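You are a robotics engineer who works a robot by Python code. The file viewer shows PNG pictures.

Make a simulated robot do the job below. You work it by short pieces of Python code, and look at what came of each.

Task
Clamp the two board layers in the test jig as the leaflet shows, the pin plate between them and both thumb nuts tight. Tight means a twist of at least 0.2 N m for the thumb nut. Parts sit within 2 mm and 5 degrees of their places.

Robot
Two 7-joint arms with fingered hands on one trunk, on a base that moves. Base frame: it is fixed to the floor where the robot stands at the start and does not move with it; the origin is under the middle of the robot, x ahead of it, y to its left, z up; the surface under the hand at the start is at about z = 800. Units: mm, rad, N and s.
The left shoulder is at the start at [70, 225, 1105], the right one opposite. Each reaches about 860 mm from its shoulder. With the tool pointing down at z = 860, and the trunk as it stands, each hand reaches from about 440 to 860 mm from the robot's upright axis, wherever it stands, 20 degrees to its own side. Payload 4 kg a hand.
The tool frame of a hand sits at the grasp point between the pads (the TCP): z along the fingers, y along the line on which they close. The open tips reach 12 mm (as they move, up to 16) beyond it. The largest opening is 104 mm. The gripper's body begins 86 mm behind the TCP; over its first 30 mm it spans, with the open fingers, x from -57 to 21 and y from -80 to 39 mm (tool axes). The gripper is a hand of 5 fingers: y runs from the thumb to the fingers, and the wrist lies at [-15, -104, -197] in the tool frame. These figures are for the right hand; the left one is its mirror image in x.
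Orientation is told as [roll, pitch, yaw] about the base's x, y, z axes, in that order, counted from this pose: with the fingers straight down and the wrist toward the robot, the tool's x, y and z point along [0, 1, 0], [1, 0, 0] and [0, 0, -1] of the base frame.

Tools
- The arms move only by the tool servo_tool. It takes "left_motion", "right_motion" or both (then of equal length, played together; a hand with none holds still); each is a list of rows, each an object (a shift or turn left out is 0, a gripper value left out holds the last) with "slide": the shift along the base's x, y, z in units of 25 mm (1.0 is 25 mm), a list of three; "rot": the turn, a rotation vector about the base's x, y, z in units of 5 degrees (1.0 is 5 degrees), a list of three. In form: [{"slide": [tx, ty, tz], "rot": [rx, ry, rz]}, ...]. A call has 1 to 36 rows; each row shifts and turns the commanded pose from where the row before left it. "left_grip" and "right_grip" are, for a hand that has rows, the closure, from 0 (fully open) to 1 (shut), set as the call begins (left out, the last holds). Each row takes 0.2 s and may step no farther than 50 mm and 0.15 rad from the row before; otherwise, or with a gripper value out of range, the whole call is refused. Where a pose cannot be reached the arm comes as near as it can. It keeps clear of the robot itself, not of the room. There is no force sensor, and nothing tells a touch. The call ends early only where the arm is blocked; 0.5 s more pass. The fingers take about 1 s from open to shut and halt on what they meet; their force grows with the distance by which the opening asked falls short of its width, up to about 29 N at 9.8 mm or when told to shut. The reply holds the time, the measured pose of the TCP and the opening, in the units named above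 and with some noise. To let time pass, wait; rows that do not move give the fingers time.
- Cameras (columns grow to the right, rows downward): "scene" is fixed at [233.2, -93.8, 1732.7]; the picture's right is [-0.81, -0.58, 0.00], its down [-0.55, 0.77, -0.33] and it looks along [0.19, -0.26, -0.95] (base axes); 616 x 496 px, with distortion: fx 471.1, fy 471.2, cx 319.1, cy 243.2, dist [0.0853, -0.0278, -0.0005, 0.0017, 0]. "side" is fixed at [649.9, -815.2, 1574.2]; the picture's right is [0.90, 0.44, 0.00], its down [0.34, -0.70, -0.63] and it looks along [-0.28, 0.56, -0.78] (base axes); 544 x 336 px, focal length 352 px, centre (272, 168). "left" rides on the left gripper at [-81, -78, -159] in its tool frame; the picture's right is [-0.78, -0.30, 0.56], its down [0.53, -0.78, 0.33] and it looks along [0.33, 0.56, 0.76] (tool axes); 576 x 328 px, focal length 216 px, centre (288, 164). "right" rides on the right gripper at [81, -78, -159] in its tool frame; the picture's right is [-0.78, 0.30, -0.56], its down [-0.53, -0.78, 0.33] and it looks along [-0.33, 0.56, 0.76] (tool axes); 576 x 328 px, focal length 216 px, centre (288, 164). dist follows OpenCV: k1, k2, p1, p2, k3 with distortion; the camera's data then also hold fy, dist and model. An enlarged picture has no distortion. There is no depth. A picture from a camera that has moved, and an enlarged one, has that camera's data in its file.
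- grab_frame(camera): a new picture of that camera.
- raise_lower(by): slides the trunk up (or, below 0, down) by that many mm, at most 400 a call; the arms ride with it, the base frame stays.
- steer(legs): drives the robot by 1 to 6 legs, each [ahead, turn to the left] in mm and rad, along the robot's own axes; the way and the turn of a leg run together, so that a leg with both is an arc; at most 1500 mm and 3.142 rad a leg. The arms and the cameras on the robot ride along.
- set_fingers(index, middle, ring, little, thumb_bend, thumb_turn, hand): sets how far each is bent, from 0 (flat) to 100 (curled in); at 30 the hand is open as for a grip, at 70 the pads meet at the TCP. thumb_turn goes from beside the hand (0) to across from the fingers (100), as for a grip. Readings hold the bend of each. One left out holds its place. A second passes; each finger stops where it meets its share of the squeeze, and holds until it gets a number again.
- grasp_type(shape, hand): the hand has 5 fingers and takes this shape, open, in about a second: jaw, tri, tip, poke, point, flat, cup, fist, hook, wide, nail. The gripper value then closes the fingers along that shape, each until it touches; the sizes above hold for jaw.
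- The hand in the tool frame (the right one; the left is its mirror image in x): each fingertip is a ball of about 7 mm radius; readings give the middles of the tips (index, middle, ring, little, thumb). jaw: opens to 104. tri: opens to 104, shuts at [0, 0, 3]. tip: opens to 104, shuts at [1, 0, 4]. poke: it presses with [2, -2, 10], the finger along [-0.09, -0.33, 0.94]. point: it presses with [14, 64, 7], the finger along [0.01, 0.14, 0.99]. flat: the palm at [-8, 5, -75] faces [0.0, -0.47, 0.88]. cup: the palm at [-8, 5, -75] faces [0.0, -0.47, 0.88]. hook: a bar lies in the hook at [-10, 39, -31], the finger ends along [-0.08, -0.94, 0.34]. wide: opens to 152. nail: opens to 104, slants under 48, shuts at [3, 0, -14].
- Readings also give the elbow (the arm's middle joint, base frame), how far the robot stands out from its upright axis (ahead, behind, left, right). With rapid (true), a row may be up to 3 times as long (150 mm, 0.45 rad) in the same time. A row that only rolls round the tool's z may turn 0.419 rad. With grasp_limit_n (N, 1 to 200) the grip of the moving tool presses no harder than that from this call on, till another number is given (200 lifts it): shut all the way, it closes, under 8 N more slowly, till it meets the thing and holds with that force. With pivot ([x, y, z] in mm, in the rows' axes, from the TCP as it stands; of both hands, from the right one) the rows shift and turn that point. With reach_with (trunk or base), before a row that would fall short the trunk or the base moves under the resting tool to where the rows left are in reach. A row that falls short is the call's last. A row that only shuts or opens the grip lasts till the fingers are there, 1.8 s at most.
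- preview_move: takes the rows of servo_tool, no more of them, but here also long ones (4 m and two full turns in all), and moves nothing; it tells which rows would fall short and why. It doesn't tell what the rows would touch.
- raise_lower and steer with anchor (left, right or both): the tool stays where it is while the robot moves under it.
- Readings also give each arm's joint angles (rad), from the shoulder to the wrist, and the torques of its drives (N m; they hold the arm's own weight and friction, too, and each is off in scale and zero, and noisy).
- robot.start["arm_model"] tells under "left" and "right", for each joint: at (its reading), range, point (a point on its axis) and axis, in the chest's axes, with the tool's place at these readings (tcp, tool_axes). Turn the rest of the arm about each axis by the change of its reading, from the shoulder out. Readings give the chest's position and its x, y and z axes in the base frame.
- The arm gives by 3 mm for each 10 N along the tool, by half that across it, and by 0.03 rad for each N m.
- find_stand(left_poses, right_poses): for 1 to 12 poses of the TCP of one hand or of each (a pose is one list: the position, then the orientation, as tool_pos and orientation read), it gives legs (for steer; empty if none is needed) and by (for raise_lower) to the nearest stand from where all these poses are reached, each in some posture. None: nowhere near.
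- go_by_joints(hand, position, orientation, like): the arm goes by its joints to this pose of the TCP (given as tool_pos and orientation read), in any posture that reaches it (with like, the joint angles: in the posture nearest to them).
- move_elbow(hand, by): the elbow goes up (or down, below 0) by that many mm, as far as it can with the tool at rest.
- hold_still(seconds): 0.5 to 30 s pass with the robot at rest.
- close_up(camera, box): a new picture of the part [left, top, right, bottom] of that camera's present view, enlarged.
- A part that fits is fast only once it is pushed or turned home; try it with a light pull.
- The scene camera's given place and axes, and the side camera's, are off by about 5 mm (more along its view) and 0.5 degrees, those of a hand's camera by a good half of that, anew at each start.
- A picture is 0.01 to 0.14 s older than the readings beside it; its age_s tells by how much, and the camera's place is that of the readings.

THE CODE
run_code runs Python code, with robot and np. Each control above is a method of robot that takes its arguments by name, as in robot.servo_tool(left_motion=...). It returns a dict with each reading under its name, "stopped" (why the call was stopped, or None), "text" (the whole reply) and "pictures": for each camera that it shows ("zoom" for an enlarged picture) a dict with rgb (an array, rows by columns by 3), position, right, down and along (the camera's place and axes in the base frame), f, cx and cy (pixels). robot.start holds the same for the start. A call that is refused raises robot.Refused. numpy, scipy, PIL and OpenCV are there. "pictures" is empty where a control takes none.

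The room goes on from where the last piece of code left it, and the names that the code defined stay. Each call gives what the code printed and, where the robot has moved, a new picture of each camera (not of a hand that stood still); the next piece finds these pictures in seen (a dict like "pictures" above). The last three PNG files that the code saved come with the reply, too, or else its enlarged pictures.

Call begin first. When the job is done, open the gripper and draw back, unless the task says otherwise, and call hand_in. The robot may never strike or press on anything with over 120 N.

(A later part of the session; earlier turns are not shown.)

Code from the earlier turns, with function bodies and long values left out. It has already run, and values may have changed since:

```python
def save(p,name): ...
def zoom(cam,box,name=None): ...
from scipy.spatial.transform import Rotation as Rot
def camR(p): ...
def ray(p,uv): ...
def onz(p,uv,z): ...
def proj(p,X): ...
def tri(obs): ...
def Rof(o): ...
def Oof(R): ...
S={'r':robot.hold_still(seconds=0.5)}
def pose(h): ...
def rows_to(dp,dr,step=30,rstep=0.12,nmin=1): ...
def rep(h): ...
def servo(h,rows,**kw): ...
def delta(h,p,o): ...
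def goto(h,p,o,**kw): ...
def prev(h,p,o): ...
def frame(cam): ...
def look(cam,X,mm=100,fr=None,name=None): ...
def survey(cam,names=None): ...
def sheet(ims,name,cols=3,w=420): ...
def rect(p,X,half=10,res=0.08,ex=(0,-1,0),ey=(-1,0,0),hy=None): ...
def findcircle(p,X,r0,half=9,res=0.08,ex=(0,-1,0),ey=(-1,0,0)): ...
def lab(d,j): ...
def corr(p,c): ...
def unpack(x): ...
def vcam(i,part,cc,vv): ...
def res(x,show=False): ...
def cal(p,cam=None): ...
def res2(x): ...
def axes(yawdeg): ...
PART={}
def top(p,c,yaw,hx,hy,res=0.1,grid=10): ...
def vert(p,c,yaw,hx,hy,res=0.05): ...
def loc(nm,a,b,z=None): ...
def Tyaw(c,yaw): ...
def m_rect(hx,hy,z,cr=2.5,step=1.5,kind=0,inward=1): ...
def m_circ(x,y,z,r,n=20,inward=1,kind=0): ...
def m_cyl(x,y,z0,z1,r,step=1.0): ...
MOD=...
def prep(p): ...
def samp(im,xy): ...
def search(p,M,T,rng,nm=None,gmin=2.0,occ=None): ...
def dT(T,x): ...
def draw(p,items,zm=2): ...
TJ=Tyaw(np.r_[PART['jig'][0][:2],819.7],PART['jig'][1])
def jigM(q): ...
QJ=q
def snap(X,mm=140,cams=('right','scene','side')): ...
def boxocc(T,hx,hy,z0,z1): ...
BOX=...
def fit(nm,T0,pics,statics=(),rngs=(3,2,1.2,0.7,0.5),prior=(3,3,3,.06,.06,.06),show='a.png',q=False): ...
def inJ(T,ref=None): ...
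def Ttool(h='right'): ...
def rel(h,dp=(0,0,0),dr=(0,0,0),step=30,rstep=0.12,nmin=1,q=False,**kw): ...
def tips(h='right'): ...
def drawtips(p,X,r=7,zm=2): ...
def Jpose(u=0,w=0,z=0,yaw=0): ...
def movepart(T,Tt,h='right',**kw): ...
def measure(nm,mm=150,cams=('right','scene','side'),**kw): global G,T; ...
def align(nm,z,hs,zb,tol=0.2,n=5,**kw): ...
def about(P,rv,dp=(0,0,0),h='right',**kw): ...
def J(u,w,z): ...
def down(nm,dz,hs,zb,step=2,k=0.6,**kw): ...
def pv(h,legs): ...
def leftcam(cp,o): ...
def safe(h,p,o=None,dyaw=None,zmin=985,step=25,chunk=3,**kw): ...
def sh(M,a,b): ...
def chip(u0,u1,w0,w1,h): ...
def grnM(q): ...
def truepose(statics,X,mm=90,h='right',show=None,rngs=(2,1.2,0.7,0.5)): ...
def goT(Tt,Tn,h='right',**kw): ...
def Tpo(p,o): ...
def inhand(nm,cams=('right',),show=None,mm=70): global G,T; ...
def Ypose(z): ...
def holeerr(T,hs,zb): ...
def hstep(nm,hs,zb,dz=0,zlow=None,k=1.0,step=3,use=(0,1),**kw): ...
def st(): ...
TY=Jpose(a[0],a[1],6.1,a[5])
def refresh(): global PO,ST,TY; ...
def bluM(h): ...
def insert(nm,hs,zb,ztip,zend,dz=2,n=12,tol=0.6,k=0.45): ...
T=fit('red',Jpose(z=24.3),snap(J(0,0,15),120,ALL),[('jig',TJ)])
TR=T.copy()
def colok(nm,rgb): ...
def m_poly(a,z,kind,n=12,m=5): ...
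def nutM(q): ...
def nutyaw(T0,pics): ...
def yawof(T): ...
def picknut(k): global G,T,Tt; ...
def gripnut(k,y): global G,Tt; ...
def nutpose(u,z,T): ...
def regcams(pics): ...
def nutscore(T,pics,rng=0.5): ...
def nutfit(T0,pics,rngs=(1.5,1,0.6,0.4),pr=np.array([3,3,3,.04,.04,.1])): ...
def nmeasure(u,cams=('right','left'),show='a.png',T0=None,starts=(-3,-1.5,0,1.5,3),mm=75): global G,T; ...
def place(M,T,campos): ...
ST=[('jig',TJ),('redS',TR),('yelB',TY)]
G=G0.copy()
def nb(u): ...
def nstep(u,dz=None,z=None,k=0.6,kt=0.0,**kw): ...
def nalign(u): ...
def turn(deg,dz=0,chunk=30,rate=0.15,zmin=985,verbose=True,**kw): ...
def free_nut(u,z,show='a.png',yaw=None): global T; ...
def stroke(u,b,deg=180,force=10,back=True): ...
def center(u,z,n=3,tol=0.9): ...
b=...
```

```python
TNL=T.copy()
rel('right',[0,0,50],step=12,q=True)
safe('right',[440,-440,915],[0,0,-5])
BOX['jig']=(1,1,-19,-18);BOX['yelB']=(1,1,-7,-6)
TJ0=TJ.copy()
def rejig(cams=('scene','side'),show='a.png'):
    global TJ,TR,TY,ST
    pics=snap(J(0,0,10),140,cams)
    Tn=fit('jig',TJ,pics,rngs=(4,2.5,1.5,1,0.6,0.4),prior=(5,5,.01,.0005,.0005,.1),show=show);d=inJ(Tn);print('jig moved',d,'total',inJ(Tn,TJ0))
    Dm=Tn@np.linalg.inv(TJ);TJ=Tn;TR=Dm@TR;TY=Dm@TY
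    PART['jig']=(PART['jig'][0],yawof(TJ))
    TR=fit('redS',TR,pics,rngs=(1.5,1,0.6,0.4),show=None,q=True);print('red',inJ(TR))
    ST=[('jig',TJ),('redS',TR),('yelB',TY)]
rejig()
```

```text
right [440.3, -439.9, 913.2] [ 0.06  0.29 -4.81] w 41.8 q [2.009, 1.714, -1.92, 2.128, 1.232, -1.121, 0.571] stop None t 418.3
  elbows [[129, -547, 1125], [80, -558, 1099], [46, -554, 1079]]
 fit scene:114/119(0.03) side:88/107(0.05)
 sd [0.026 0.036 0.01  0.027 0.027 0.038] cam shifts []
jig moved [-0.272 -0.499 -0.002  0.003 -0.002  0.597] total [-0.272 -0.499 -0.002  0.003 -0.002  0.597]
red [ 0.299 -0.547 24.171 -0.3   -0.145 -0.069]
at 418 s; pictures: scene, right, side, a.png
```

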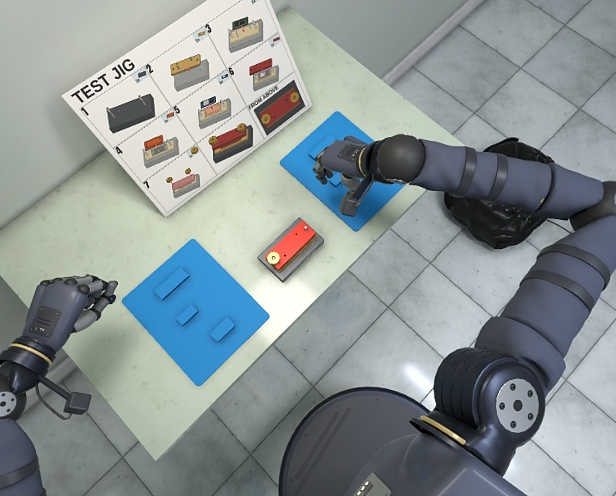

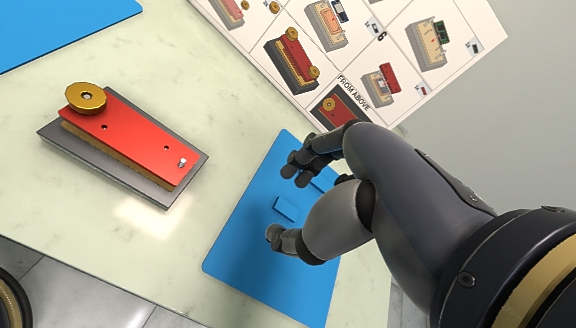

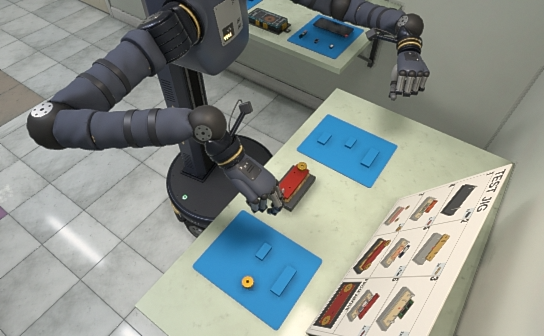

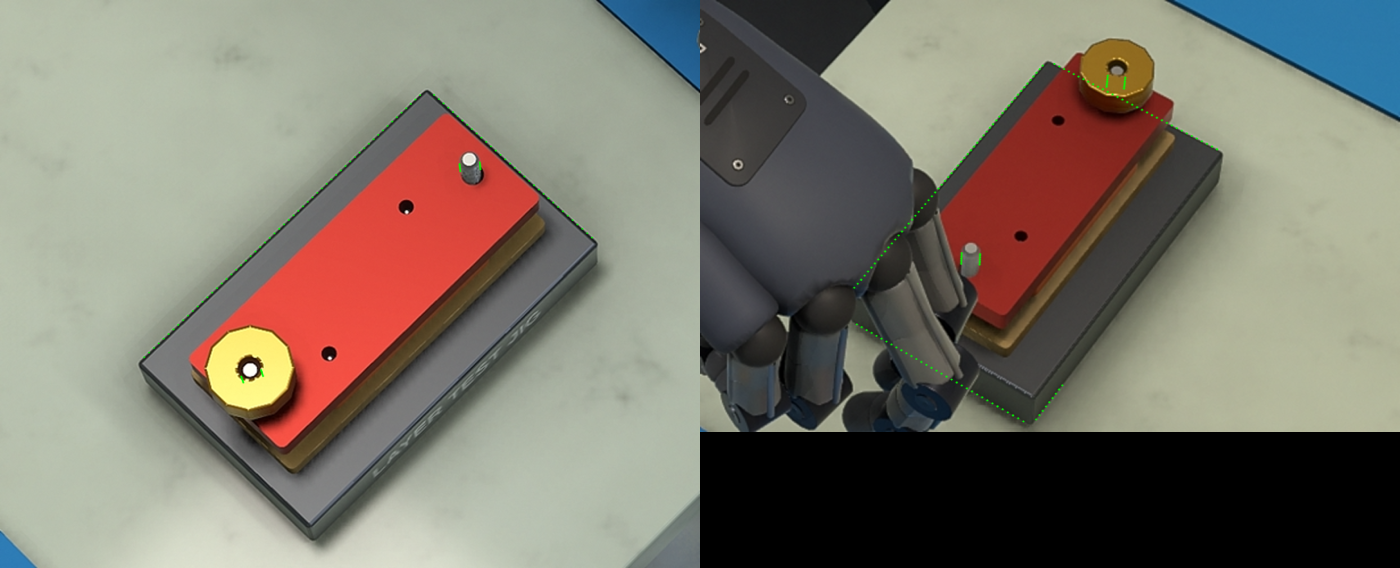

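```python
y=picknut('nutA')
gripnut('nutA',y)
```

```text
[ 478.426 -582.703  817.085] 13.171909858025352
right [478.2, -582.1, 892.8] [-0.11 -0.23 13.46] w 44.6 q [1.953, 1.62, -1.988, 1.468, 1.838, -0.937, -0.48] stop None t 421.1
  elbows [[49, -552, 1086], [74, -552, 1100]]
right [478.7, -582.6, 835.9] [-0.06  0.11 12.89] w 44.6 q [1.843, 1.587, -2.065, 1.436, 1.922, -0.768, -0.545] stop None t 423.3
  elbows [[77, -556, 1102], [83, -552, 1099]]
 fit scene:71/82(0.04) side:1/7(0.37) left:56/84(0.08) right:78/83(0.04)
 sd [0.05  0.06  0.049 0.107 0.11  0.878] cam shifts [('left', array([ 0.42,  0.38, -0.16])), ('right', array([ 0.92, -0.29, -0.73]))]
[ 0.1    0.002  0.005  0.015  0.027 -0.086]
  true [ 479.689 -582.773  835.165] [-0.048  0.089 12.905] read [ 478.7 -582.6  835.9]
  true [ 479.874 -584.919  824.766] [ 0.073  0.037 13.337] read [ 479.3 -584.1  824.5]
  true [ 476.842 -582.507  815.574] [ 0.053  0.063 13.31 ] read [ 476.5 -580.9  815.6]
  true [ 478.159 -580.775  814.577] [ 0.136 -0.041 13.346] read [ 478.2 -580.7  815.1]
  true [ 479.447 -582.816  816.804] [ 0.17   0.016 12.794] read [ 479.  -583.1  818.3]
right [478.9, -583.2, 817.9] [ 0.11  0.06 12.78] w 17.1 q [1.799, 1.573, -2.087, 1.424, 1.965, -0.709, -0.579] stop None t 428.3
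   meas-cmd [-0.728  0.855  5.248] [0.345 0.045 0.015]
[[9.9, 13.7, 4.2], [-8.8, 12.8, 4.2], [-25.6, -6.9, -60.3], [-34.5, -7.9, -66.4], [-0.5, -18.2, 3.0]]
  G [ 0.612 -1.998  1.846] [-0.047 -2.343  1.57 ] w 16.1 [9.4, 14.2, 3.3] [-0.5, -18.2, 3.0]
at 429 s; pictures: scene, right, side, a.png
```

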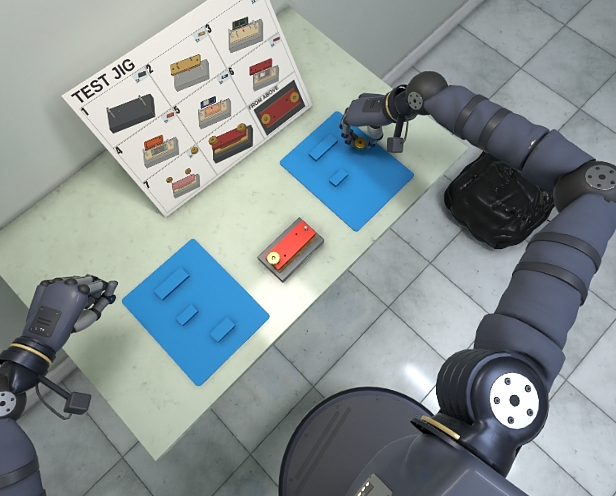

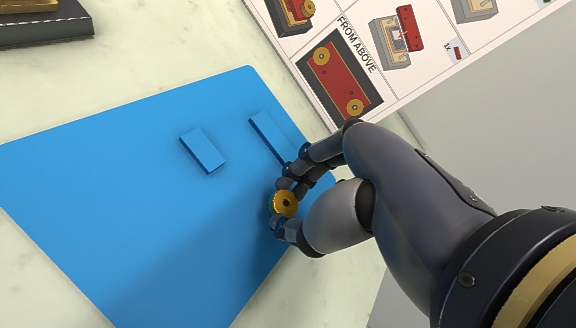

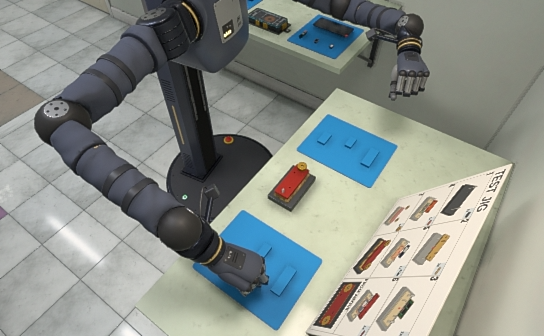

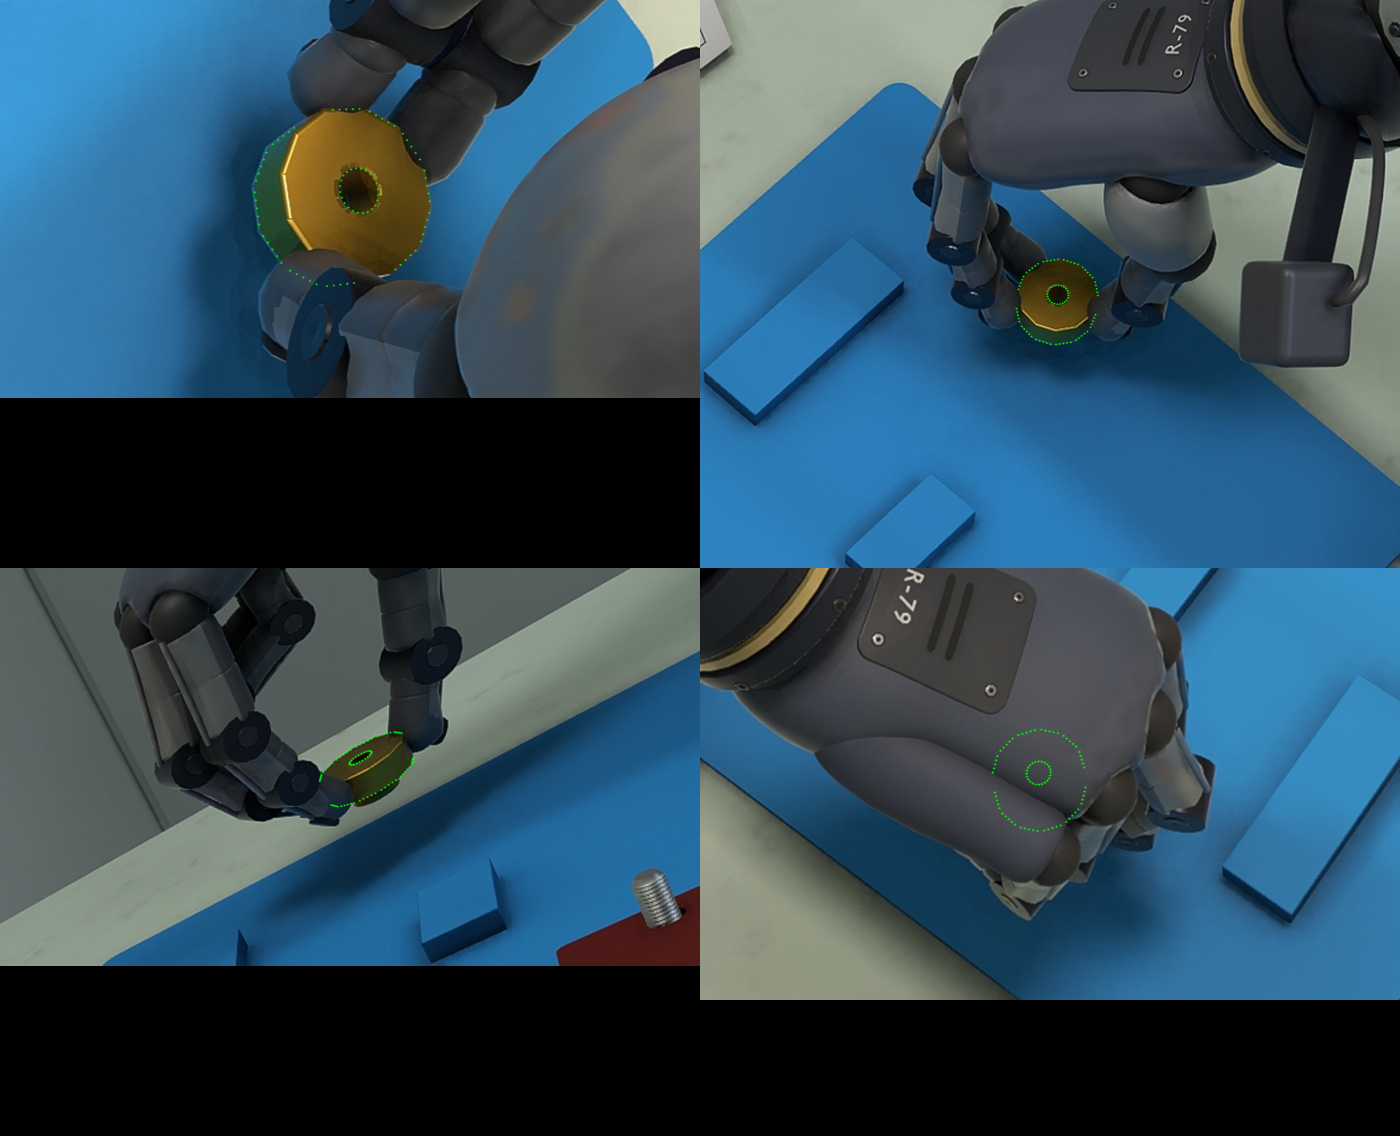

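```python
MOD['jig']=np.vstack([jigM(QJ)])
rel('right',[0,0,55],step=15,q=True)
safe('right',J(45,0,78),[0,0,-5])
Tc=Ttool()@G
movepart(Tc,nutpose(45,60,Tc),step=8)
nmeasure(45);nmeasure(45,show=None);
```

```text
right [455.7, -349.9, 896.6] [-0.11 -0.23 -4.93] w 16.7 q [1.758, 1.511, -1.796, 2.265, 1.031, -1.124, 0.97] stop None t 434.8
  elbows [[58, -553, 1094], [60, -556, 1097], [75, -556, 1100], [108, -554, 1105]]
right [456.9, -351.0, 881.8] [ 2.23  0.29 -4.87] w 16.7 q [1.726, 1.522, -1.813, 2.244, 1.026, -1.054, 0.97] stop None t 435.6
   meas-cmd [-0.655  0.213  4.63 ] [ 0.123 -0.029  0.14 ]
  nut top z 61.91 bottom [ 0.293 -1.645 47.934] tilt [2.282 2.156] yaw -3.9 G [ 0.654 -2.602  0.227] w 16.7 score [54. 48.]
  nut top z 61.91 bottom [ 0.286 -1.66  47.934] tilt [2.316 2.24 ] yaw -4.0 G [ 0.652 -2.597  0.228] w 16.7 score [54. 49.]
at 436 s; pictures: scene, right, side, a.png
```

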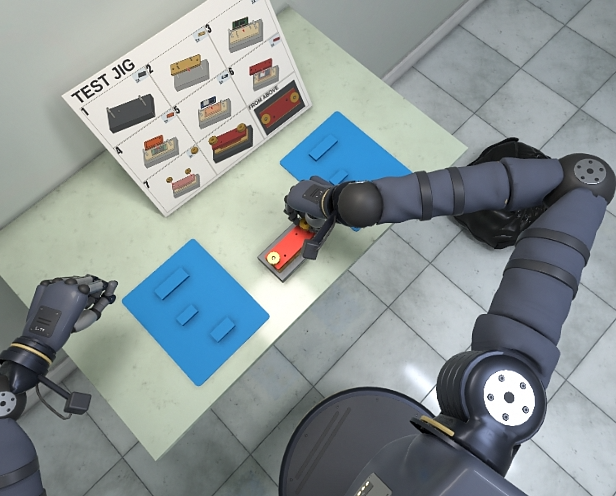

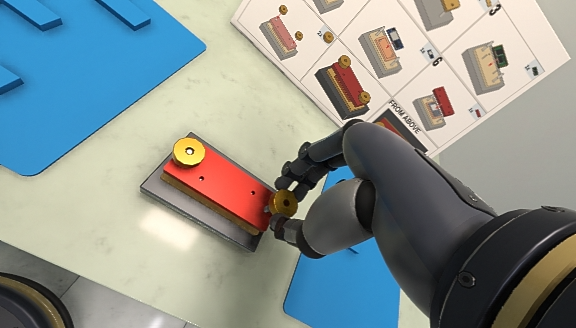

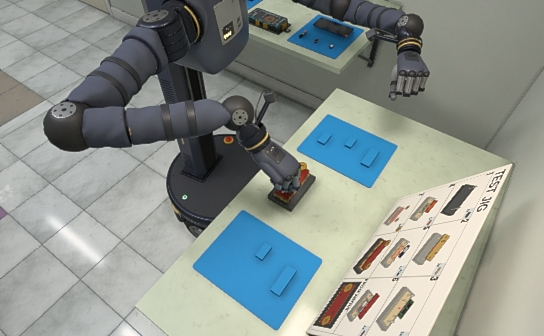

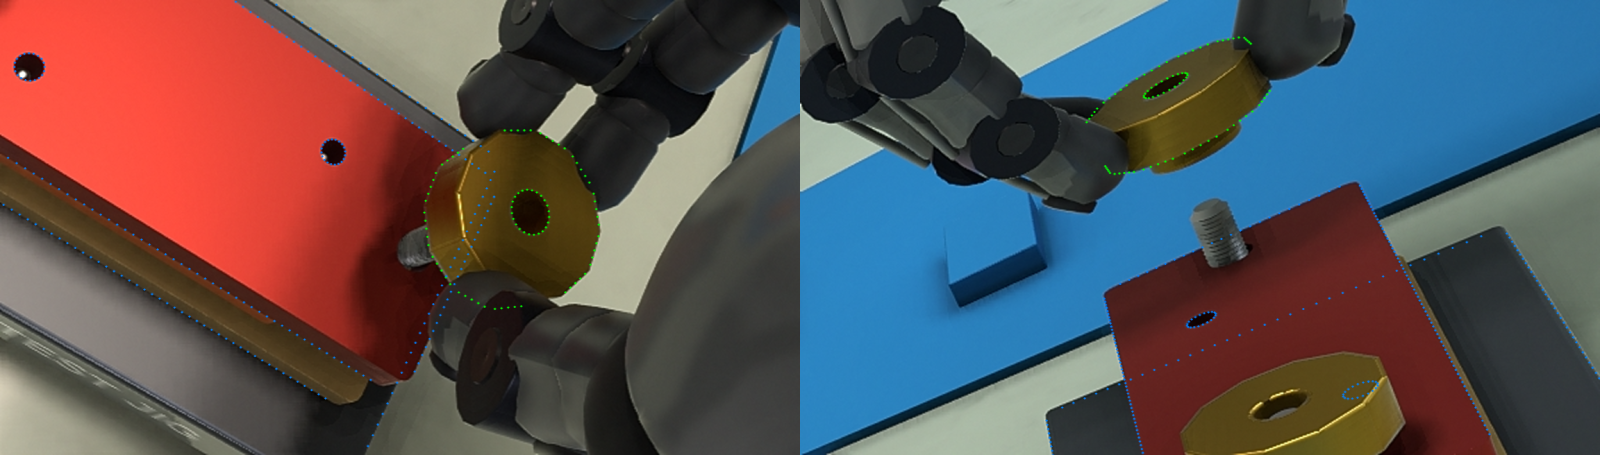

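```python
nstep(45,z=44,k=0.7,kt=0.9)
nalign(45)
b,ax=nb(45)
if np.linalg.norm(b[:2])<0.6:
    for i in range(10):
        z0=nb(45)[0][2]
        b,ax=nstep(45,dz=-1.5,k=0.35)
        if (z0-b[2]<0.3 and i>0) or np.abs(ax).max()>3 or b[2]<27.9: break
```

```text
tq [7.31, -0.71, 7.18, -0.27, -0.45, 0.47, -0.1] tcpz 59.7
  nut top z 59.12 bottom [-0.395 -0.185 45.119] tilt [0.405 0.397] yaw -4.0 G [ 1.623 -2.806  0.503] w 16.7 score [54. 49.]
  tq [7.18, -1.71, 7.26, -0.34, -0.59, 0.48, -0.06] tcpz 55.5
  nut top z 55.70 bottom [-0.029 -0.201 41.698] tilt [ 0.294 -0.76 ] yaw -1.9 G [-0.311 -2.063 -0.263] w 15.6 score [52. 48.]
  tq [7.25, -0.1, 7.21, 0.24, -0.59, 0.44, -0.01] tcpz 52.3
  nut top z 51.27 bottom [ 0.168 -0.884 37.274] tilt [ 0.239 -0.803] yaw -1.9 G [-0.165 -0.721  1.008] w 15.6 score [55. 50.]
  tq [8.15, -1.4, 7.23, -0.16, -0.56, 0.32, -0.01] tcpz 53.8
  nut top z 52.45 bottom [-0.269 -0.318 38.454] tilt [ 1.412 -1.419] yaw -1.8 G [ 1.327 -3.034  1.258] w 18.5 score [55. 50.]
  tq [7.57, -1.29, 7.53, 0.15, -0.53, 0.38, -0.03] tcpz 51.2
  nut top z 49.99 bottom [-0.203  0.608 35.994] tilt [-0.66  -1.926] yaw -2.3 G [ 1.313 -2.166  1.145] w 15.4 score [56. 50.]
  tq [7.14, -1.42, 7.34, 0.44, -0.6, 0.46, 0.01] tcpz 49.4
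  nut top z 48.77 bottom [-0.11   0.421 34.771] tilt [-0.737 -1.126] yaw -3.9 G [ 1.31  -2.451  0.557] w 16.3 score [56. 46.]
  tq [7.19, -0.39, 7.23, 0.27, -0.62, 0.41, -0.01] tcpz 47.1
  nut top z 47.31 bottom [ 0.345  0.187 33.314] tilt [-0.706 -1.087] yaw -3.9 G [ 0.668 -1.458 -0.261] w 16.0 score [55. 49.]
  tq [7.43, -1.2, 7.1, 0.06, -0.62, 0.43, -0.01] tcpz 45.2
  nut top z 44.97 bottom [-0.574  0.197 30.976] tilt [-0.619 -1.528] yaw -3.4 G [-0.355 -1.746  0.172] w 16.1 score [57. 49.]
  tq [7.27, -1.19, 7.0, -0.12, -0.44, 0.43, -0.08] tcpz 44.3
  nut top z 44.01 bottom [-0.063 -0.589 30.013] tilt [-0.729 -1.541] yaw -3.1 G [ 0.006 -3.939  0.161] w 16.1 score [56. 50.]
  tq [7.95, -0.94, 7.64, -0.38, -0.57, 0.23, -0.06] tcpz 42.6
  nut top z 41.78 bottom [-0.063 -0.06  27.784] tilt [0.455 0.081] yaw -3.1 G [ 0.757 -3.047  0.719] w 16.0 score [54. 53.]
at 443 s; pictures: scene, right, side, a.png
```

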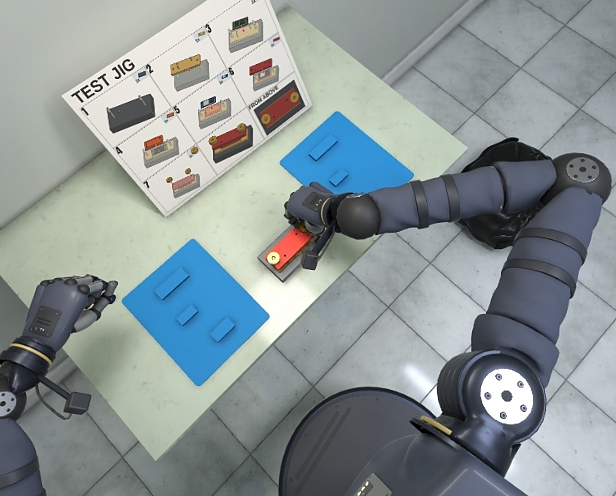

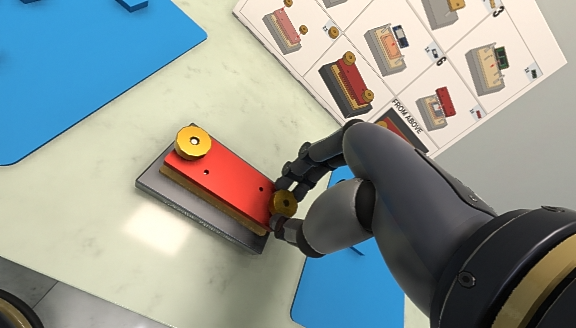

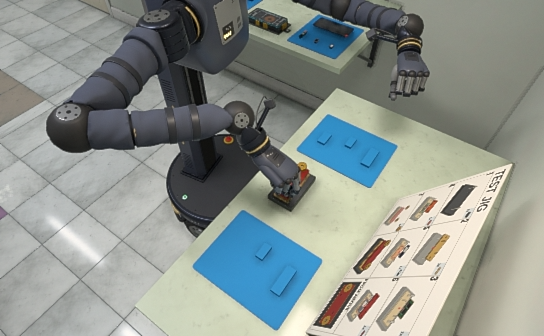

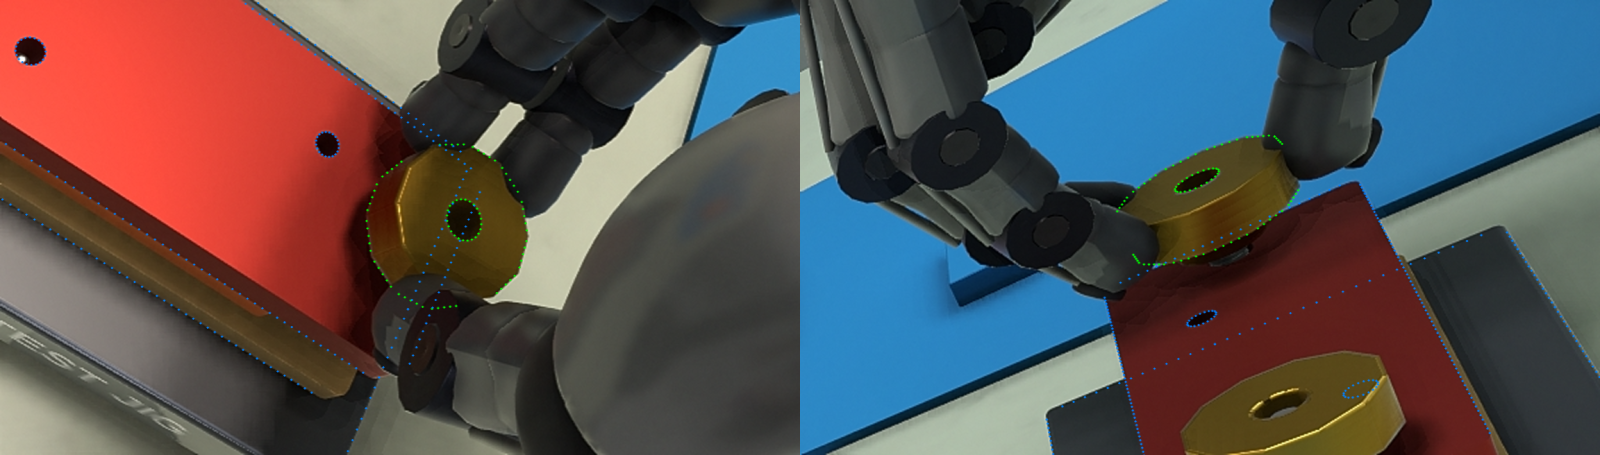

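```python
rel('right',[0,0,-0.8],q=True)
off=np.array([0.5,-2.4,0])
for i in range(3):
    Tt_=Ttool();P=Tt_[:3,3]+Tt_[:3,:3]@off
    r=about(P,[0,0,-30],[0,0,-0.2],rstep=0.149,q=True);print(np.degrees(r['right_orientation']),r['right_joint torques'][3:],r['right_elbow'],r['right_width'])
rel('right',right_grip=0.6,q=True,nmin=2)
dp,dr=delta('right',J(45,0,42),[0,0,-95]);rel('right',dp*0.7,dr,q=True,nmin=2)
turn(90,chunk=45)
b=free_nut(45,41.5)
```

```text
[ -0.458  -1.833 -34.607] [-0.73, -0.81, -0.51, -0.12] [169.8, -540.5, 1111.2] 16.1
[ -0.516  -2.12  -64.859] [0.0, -0.84, -0.4, -0.02] [230.1, -513.3, 1109.1] 16.0
[ -0.115  -2.235 -94.882] [-0.98, -0.36, -0.71, 0.02] [273.7, -484.8, 1122.1] 16.1
   yaw -49.8 tcp [44.   1.5 42. ] tq [-0.4, -0.69, -0.27, 0.0] w 42.2 elb [ 204. -526. 1136.] tips [9.5, 27.6, 4.1] [-8.3, 27.8, 4.2] [0.1, -28.9, 2.8]
   yaw -5.2 tcp [44.4  1.4 41.6] tq [-0.22, -0.43, 0.37, -0.04] w 42.2 elb [ 118. -550. 1111.] tips [9.5, 27.6, 4.1] [-8.3, 27.8, 4.2] [0.1, -28.9, 2.8]
  free nut bottom [-0.064 -0.056 27.563] tilt [0.472 0.173] yaw mod30 1.0 score [70. 66.]
at 453 s; pictures: scene, right, side, a.png
```

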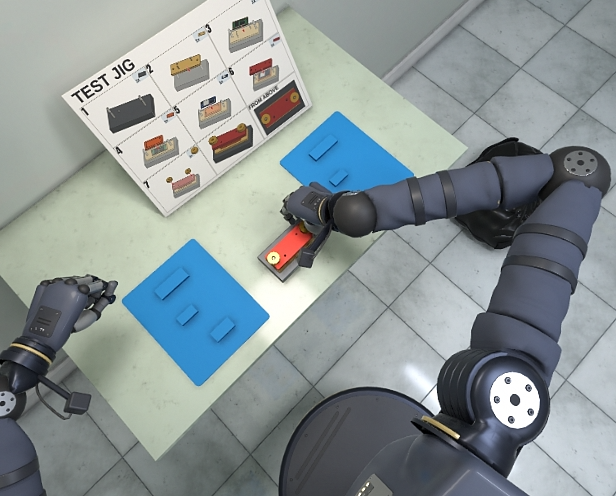

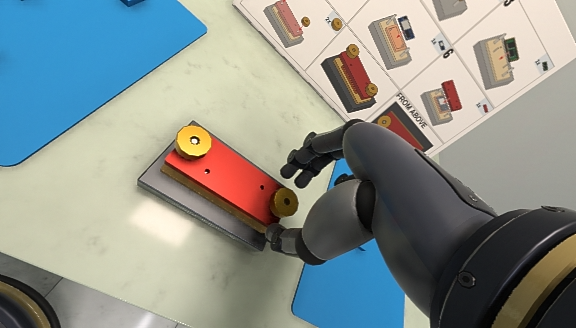

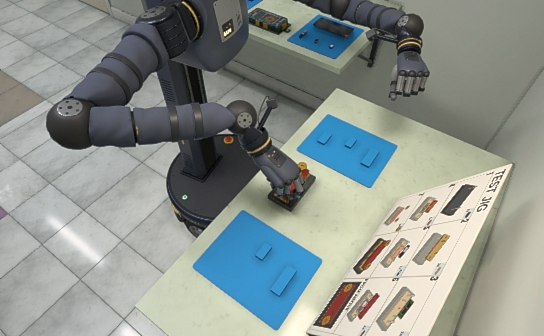

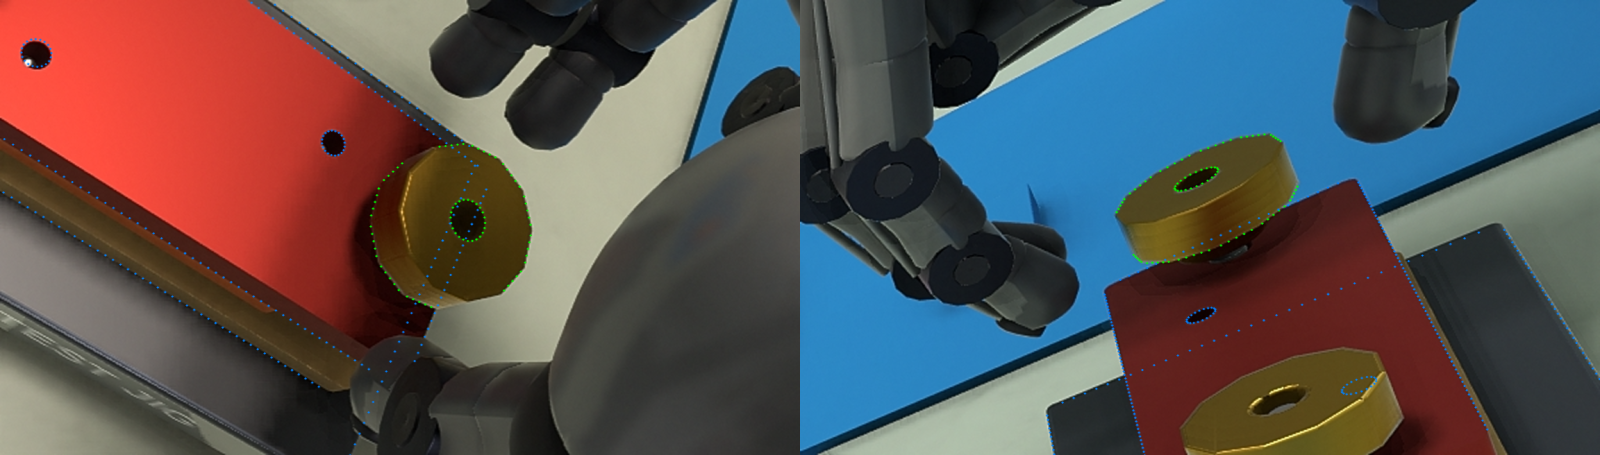

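```python
turn(90,chunk=45)
for i in range(6):
    b0=b;b=stroke(45,b,back=i<5)
    if b is None or b0[2]-b[2]<0.25: break
```

```text
yaw 39.9 tcp [45.4  2.6 42. ] tq [-0.12, 0.13, 0.72, -0.02] w 42.2 elb [ 110. -552. 1112.] tips [9.5, 27.6, 4.1] [-8.3, 27.8, 4.2] [0.1, -28.9, 2.8]
   yaw 85.0 tcp [46.1  0.9 41. ] tq [-0.61, 0.66, 0.07, -0.02] w 42.2 elb [ 170. -541. 1124.] tips [9.5, 27.6, 4.1] [-8.3, 27.8, 4.2] [0.1, -28.9, 2.8]
   centred, rest [ 0.1 -0.2 -1.2]
   yaw 25.0 tcp [44.5  1.3 43.3] tq [2.29, 0.69, 0.55, 0.1] w 15.0 elb [ 101. -552. 1115.] tips [9.1, 14.1, 3.6] [-8.7, 13.0, 4.2] [-1.1, -19.3, 2.9]
   yaw -35.4 tcp [45.8  0.6 42.7] tq [1.68, -0.71, 1.12, 0.17] w 15.3 elb [ 172. -537. 1130.] tips [7.5, 14.7, 2.6] [-8.7, 13.0, 4.2] [0.2, -17.9, 1.9]
   yaw -95.2 tcp [45.4 -1.4 43.7] tq [0.34, -0.44, 0.34, 0.02] w 14.8 elb [ 269. -490. 1129.] tips [9.4, 14.8, 5.4] [-8.7, 13.0, 4.2] [1.0, -18.4, 2.7]
  free nut bottom [-0.017 -0.064 27.022] tilt [0.447 0.158] yaw mod30 0.9 score [60. 68.]
   centred, rest [0.8 0.1 0.5]
   yaw 24.9 tcp [44.5  0.4 41.9] tq [0.53, 0.05, 0.69, -0.03] w 17.3 elb [ 100. -555. 1125.] tips [8.0, 13.5, 4.0] [-8.5, 13.5, 3.5] [-0.3, -19.1, 3.4]
   yaw -35.1 tcp [45.9  1.6 41.9] tq [1.92, -0.16, 0.15, -0.01] w 16.8 elb [ 168. -539. 1111.] tips [8.8, 14.4, 4.5] [-8.6, 12.9, 3.9] [-0.3, -19.1, 3.4]
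   yaw -95.1 tcp [45.8 -1.1 42.5] tq [0.76, -0.13, 0.04, -0.09] w 16.8 elb [ 265. -492. 1111.] tips [8.8, 14.4, 4.5] [-8.9, 13.2, 4.0] [-0.3, -19.1, 3.4]
  free nut bottom [-0.013 -0.065 26.522] tilt [0.432 0.091] yaw mod30 1.1 score [62. 71.]
   centred, rest [ 0.4 -0.8 -0.8]
   yaw 24.7 tcp [44.6  1.2 41.1] tq [1.56, 0.31, 0.64, 0.11] w 14.7 elb [ 101. -555. 1120.] tips [9.2, 13.5, 2.9] [-9.5, 13.3, 4.1] [0.2, -19.0, 2.8]
   yaw -35.3 tcp [46.3 -0.4 42.6] tq [1.84, -0.04, 0.6, 0.05] w 14.7 elb [ 164. -541. 1104.] tips [9.2, 13.5, 2.9] [-9.5, 13.3, 4.1] [0.8, -18.4, 2.7]
   yaw -95.3 tcp [45.4 -1.  41.4] tq [0.22, -0.31, -0.13, 0.01] w 14.8 elb [ 266. -494. 1095.] tips [8.8, 13.9, 4.0] [-9.5, 13.3, 4.1] [0.8, -18.4, 2.7]
  free nut bottom [-0.018 -0.044 26.012] tilt [0.465 0.184] yaw mod30 0.8 score [61. 70.]
   centred, rest [ 0.8  0.3 -0.2]
   yaw 25.0 tcp [45.8  1.4 40.6] tq [0.3, -0.07, 0.39, -0.11] w 16.6 elb [ 101. -552. 1121.] tips [8.5, 15.0, 4.0] [-8.9, 14.0, 3.9] [0.5, -17.9, 2.6]
   yaw -35.4 tcp [46.6 -0.1 41.3] tq [0.87, -0.31, -0.11, -0.07] w 17.8 elb [ 167. -544. 1093.] tips [8.5, 15.0, 4.0] [-9.7, 14.3, 3.9] [0.1, -19.4, 2.6]
   yaw -95.0 tcp [46.3 -0.  39.1] tq [-0.13, -0.72, -0.83, 0.07] w 17.9 elb [ 264. -492. 1098.] tips [9.0, 14.2, 4.2] [-8.6, 13.3, 3.9] [0.2, -18.5, 3.3]
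  free nut bottom [-0.019 -0.062 25.51 ] tilt [0.414 0.085] yaw mod30 2.3 score [62. 70.]
   centred, rest [-0.5  0.2 -0.8]
   yaw 24.9 tcp [44.5  1.1 39.3] tq [0.31, -0.17, 0.56, 0.01] w 18.0 elb [ 101. -555. 1121.] tips [9.1, 14.0, 3.7] [-9.0, 15.3, 2.2] [-0.6, -19.1, 3.2]
   yaw -35.2 tcp [45.2  0.6 40.3] tq [0.49, -0.62, -0.1, -0.03] w 16.3 elb [ 166. -538. 1104.] tips [9.8, 14.3, 5.1] [-9.0, 13.7, 4.4] [-0.6, -19.1, 3.2]
   yaw -95.1 tcp [44.9  0.3 40.5] tq [0.22, -0.51, -0.4, 0.06] w 16.1 elb [ 264. -491. 1096.] tips [9.8, 14.3, 5.1] [-9.6, 15.2, 3.5] [0.3, -17.5, 3.0]
  free nut bottom [ 0.022 -0.038 24.985] tilt [0.395 0.068] yaw mod30 7.0 score [65. 70.]
   centred, rest [ 0.3  0.1 -0. ]
   yaw 24.8 tcp [44.2  0.4 40.6] tq [0.36, -0.11, 0.4, 0.01] w 18.4 elb [ 103. -557. 1115.] tips [8.2, 15.9, 4.6] [-7.7, 13.9, 4.2] [0.6, -18.5, 2.7]
   yaw -35.4 tcp [45.   0.9 39.7] tq [1.43, -0.25, 0.0, -0.04] w 18.4 elb [ 167. -539. 1096.] tips [8.5, 15.6, 3.8] [-7.7, 13.9, 4.2] [0.6, -18.5, 2.7]
   yaw -95.3 tcp [45.4  0.5 39.8] tq [-0.07, -0.39, -0.55, -0.06] w 17.1 elb [ 264. -494. 1096.] tips [8.5, 15.6, 3.8] [-7.7, 13.9, 4.2] [0.6, -18.5, 2.7]
  free nut bottom [ 0.031 -0.036 24.491] tilt [0.413 0.09 ] yaw mod30 9.3 score [64. 71.]
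at 547 s; pictures: scene, side, a.png
```

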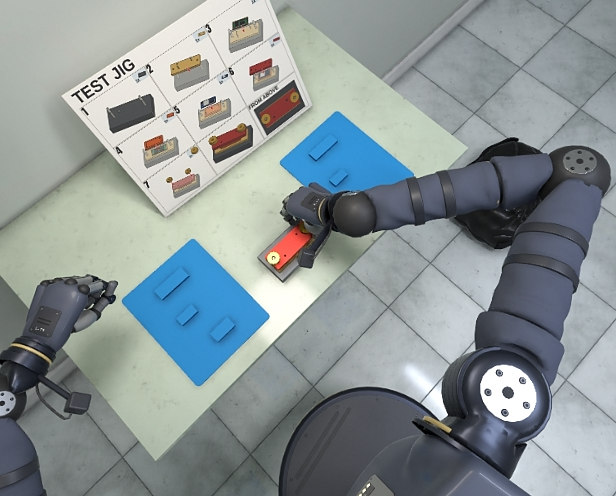

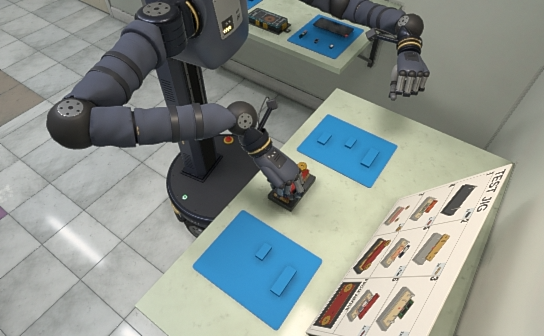

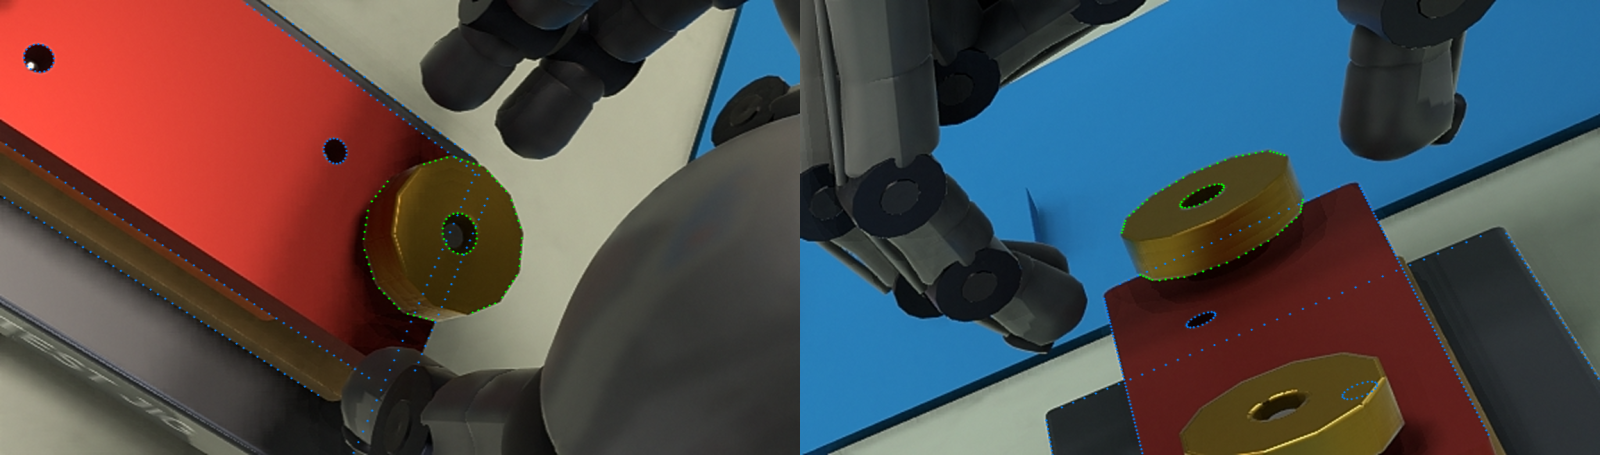

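```python
TNR=T.copy()
AM=robot.start['arm_model']['right']
def fk(q):
    R=np.eye(3);t=np.zeros(3);A=[];Pn=[]
    for i in range(7):
        a=np.array(AM['axis'][i]);p=np.array(AM['point'][i]);A.append(R@a);Pn.append(R@p+t)
        Ri=Rot.from_rotvec(a/np.linalg.norm(a)*(q[i]-AM['at'][i])).as_matrix();t=t+R@(p-Ri@p);R=R@Ri
    return np.array(A),np.array(Pn),R@np.array(AM['tcp'])+t,R@np.array(AM['tool_axes']).T
def tq(n=4):
    Q=[]
    for i in range(n): S['r']=robot.hold_still(seconds=0.5);Q.append(S['r']['right_joint torques'])
    return np.array(S['r']['right_joint angles']),np.mean(Q,0),np.std(Q,0)
FREE=[]
def logfree():
    q,t,s=tq(3);FREE.append((q,t));print(round(np.degrees(S['r']['right_orientation'][2])),t[3:],s[3:])
logfree()
for d in [25,25,25,-25,-25,-25,-25,-25,25,25]:
    turn(d,verbose=False);logfree()
def gfeat(q):
    A,Pn,tcp,Rt=fk(q);F=[]
    for j in (4,5,6):
        row=[A[j]@np.cross(Rt[:,0],[0,0,1]),A[j]@np.cross(Rt[:,1],[0,0,1]),A[j]@np.cross((tcp-Pn[j])/1000,[0,0,1])*0]
        F.append(row[:2]+[1.0*(j==k) for k in(4,5,6)])
    return np.array(F)
X=np.vstack([gfeat(q) for q,t in FREE]);Y=np.concatenate([t[4:] for q,t in FREE])
GW=np.linalg.lstsq(X,Y,rcond=None)[0];print(GW);print((Y-X@GW).reshape(-1,3))
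A,Pn,tcp,Rt=fk(FREE[-1][0]);print(tcp+S['r']['chest position'],S['r']['right_tool_pos'])
```

```text
-5 [ 0.367 -0.513  0.297 -0.027] [0.084 0.009 0.029 0.026]
20 [ 0.353 -0.11   0.623 -0.037] [0.106 0.016 0.012 0.012]
45 [ 0.133  0.28   0.597 -0.043] [0.187 0.022 0.005 0.021]
70 [-0.03   0.58   0.32  -0.037] [0.07  0.008 0.016 0.019]
45 [ 0.09  0.31  0.6  -0.04] [0.071 0.022 0.014 0.008]
20 [ 0.157 -0.097  0.617 -0.06 ] [0.066 0.019 0.026 0.043]
-5 [ 0.393 -0.477  0.337 -0.047] [0.098 0.019 0.029 0.017]
-30 [ 0.447 -0.657 -0.027 -0.07 ] [0.053 0.034 0.017 0.008]
-55 [ 0.637 -0.64  -0.297 -0.043] [0.056 0.016 0.041 0.037]
-30 [ 0.713 -0.653 -0.027 -0.037] [0.012 0.009 0.025 0.033]
-5 [ 0.487 -0.497  0.317 -0.03 ] [0.143 0.012 0.012 0.008]
[ 0.024  0.722  0.041 -0.046 -0.058]
[[-0.033 -0.025  0.016]
 [ 0.004 -0.013  0.006]
 [-0.004 -0.002 -0.   ]
 [-0.003  0.022  0.005]
 [ 0.026  0.003  0.002]
 [ 0.017 -0.02  -0.016]
 [ 0.003  0.018 -0.005]
 [ 0.007  0.004 -0.027]
 [-0.014  0.016 -0.001]
 [ 0.011 -0.004  0.007]
 [-0.016  0.001  0.013]]
[ 455.906 -349.486  859.851] [455.7, -349.2, 859.7]
at 574 s; pictures: scene, side
```

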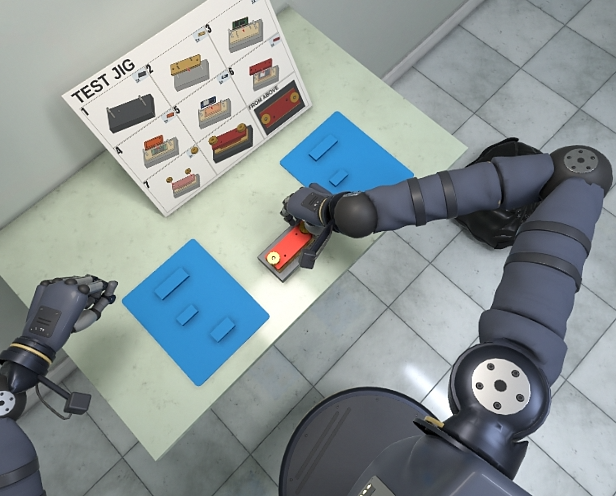

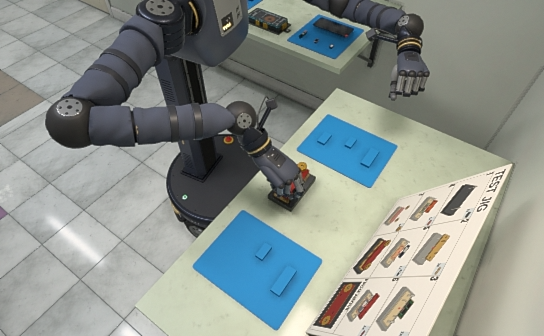

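```python
r=robot.hold_still(seconds=0.5)
print(r['text'])
```

```text
clock: 575.0
left_tool_pos: [642.5, -37.9, 958.3]
left_orientation: [0.001, -0.589, -1.265]
left_width: 0.2
left_shape: fist
left_bend: [100.0, 100.0, 100.0, 100.0, 85.0, 85.0]
left_fingertips: [[-5.5, -5.3, -56.8], [9.4, -7.5, -56.9], [25.2, -9.9, -63.3], [36.3, -10.3, -66.9], [-19.9, 18.0, -19.0]]
left_joint angles: [1.101, 0.389, -0.955, 1.29, 1.805, -0.81, -0.81]
left_joint torques: [18.74, -0.03, 6.91, 3.91, 0.59, 0.76, 0.09]
left_elbow: [352.4, 334.5, 999.3]
right_tool_pos: [455.7, -349.2, 859.7]
right_orientation: [0.001, 0.001, -0.088]
right_width: 40.8
right_shape: tri
right_bend: [54.0, 53.0, 95.0, 96.0, 54.0, 100.0]
right_fingertips: [[8.7, 28.9, 3.7], [-9.1, 28.4, 4.1], [-25.5, -6.8, -54.3], [-36.0, -9.0, -62.3], [0.1, -28.7, 3.3]]
right_joint angles: [1.332, 1.48, -1.581, 2.234, 0.831, -1.011, 1.073]
right_joint torques: [7.85, 2.92, 7.3, 0.66, -0.53, 0.34, -0.05]
right_elbow: [118.3, -553.0, 1117.7]
trunk travel left (down, up): [-624.0, 316.0]
robot x, y, heading: [3.0, -0.5, -0.002]
stands out: [693.0, 270.0, 416.0, 620.0]
chest position: [0.2, -0.3, 1128.0]
chest axes: [[1.0, 0.0, -0.0002], [0.0, 1.0, 0.0001], [0.0002, -0.0001, 1.0]]
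at 575 s; pictures: scene, side
```

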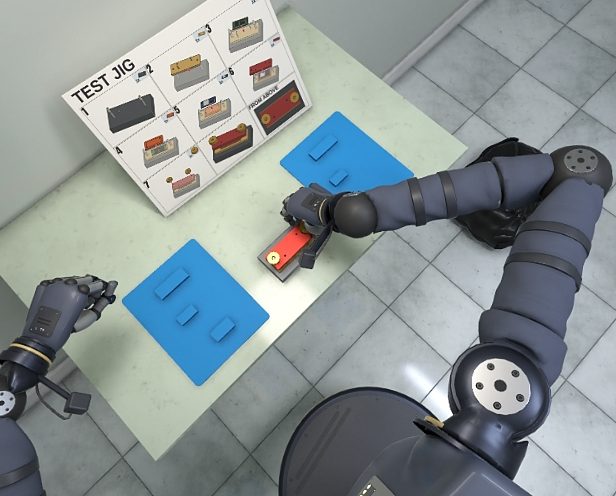

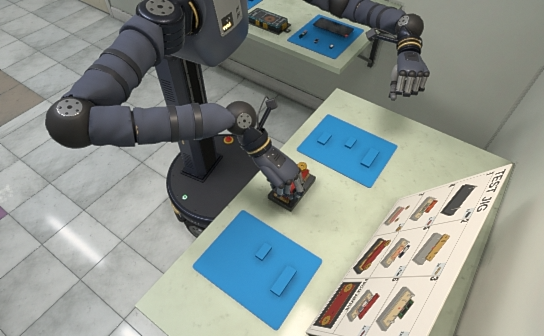

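```python
def wrench(q,tau,base=None):
    A,Pn,tcp,Rt=fk(q)
    d=np.array(tau)[4:]-gfeat(q)@GW
    if base is not None: d=d-base
    M=[]
    for j in (4,5,6):
        r_=(tcp-Pn[j])/1000
        M.append([A[j]@np.cross(r_,[1,0,0]),A[j]@np.cross(r_,[0,1,0]),A[j][2]])
    M=np.array(M)
    return d,np.linalg.solve(M,d),M
q,t,s=tq(3);print(wrench(q,t),s)
print(yawof(T)%30, inJ(T))
b=free_nut(45,38.5,yaw=yawof(TNR))
print(S['r']['right_orientation'])
```

```text
(array([-0.019,  0.001, -0.001]), array([ 0.096, -0.05 ,  0.   ]), array([[-0.134,  0.12 , -0.181],
       [ 0.103,  0.185,  0.53 ],
       [ 0.015,  0.034, -0.798]])) [0.051 0.054 0.074 0.061 0.014 0.009 0.012]
9.321140831126558 [45.132 -0.014 38.491 -0.024  0.424 18.197]
  free nut bottom [-0.014 -0.047 24.507] tilt [0.411 0.012] yaw mod30 9.2 score [65. 71.]
[0.001, 0.001, -0.088]
at 577 s; pictures: scene, side, a.png
```

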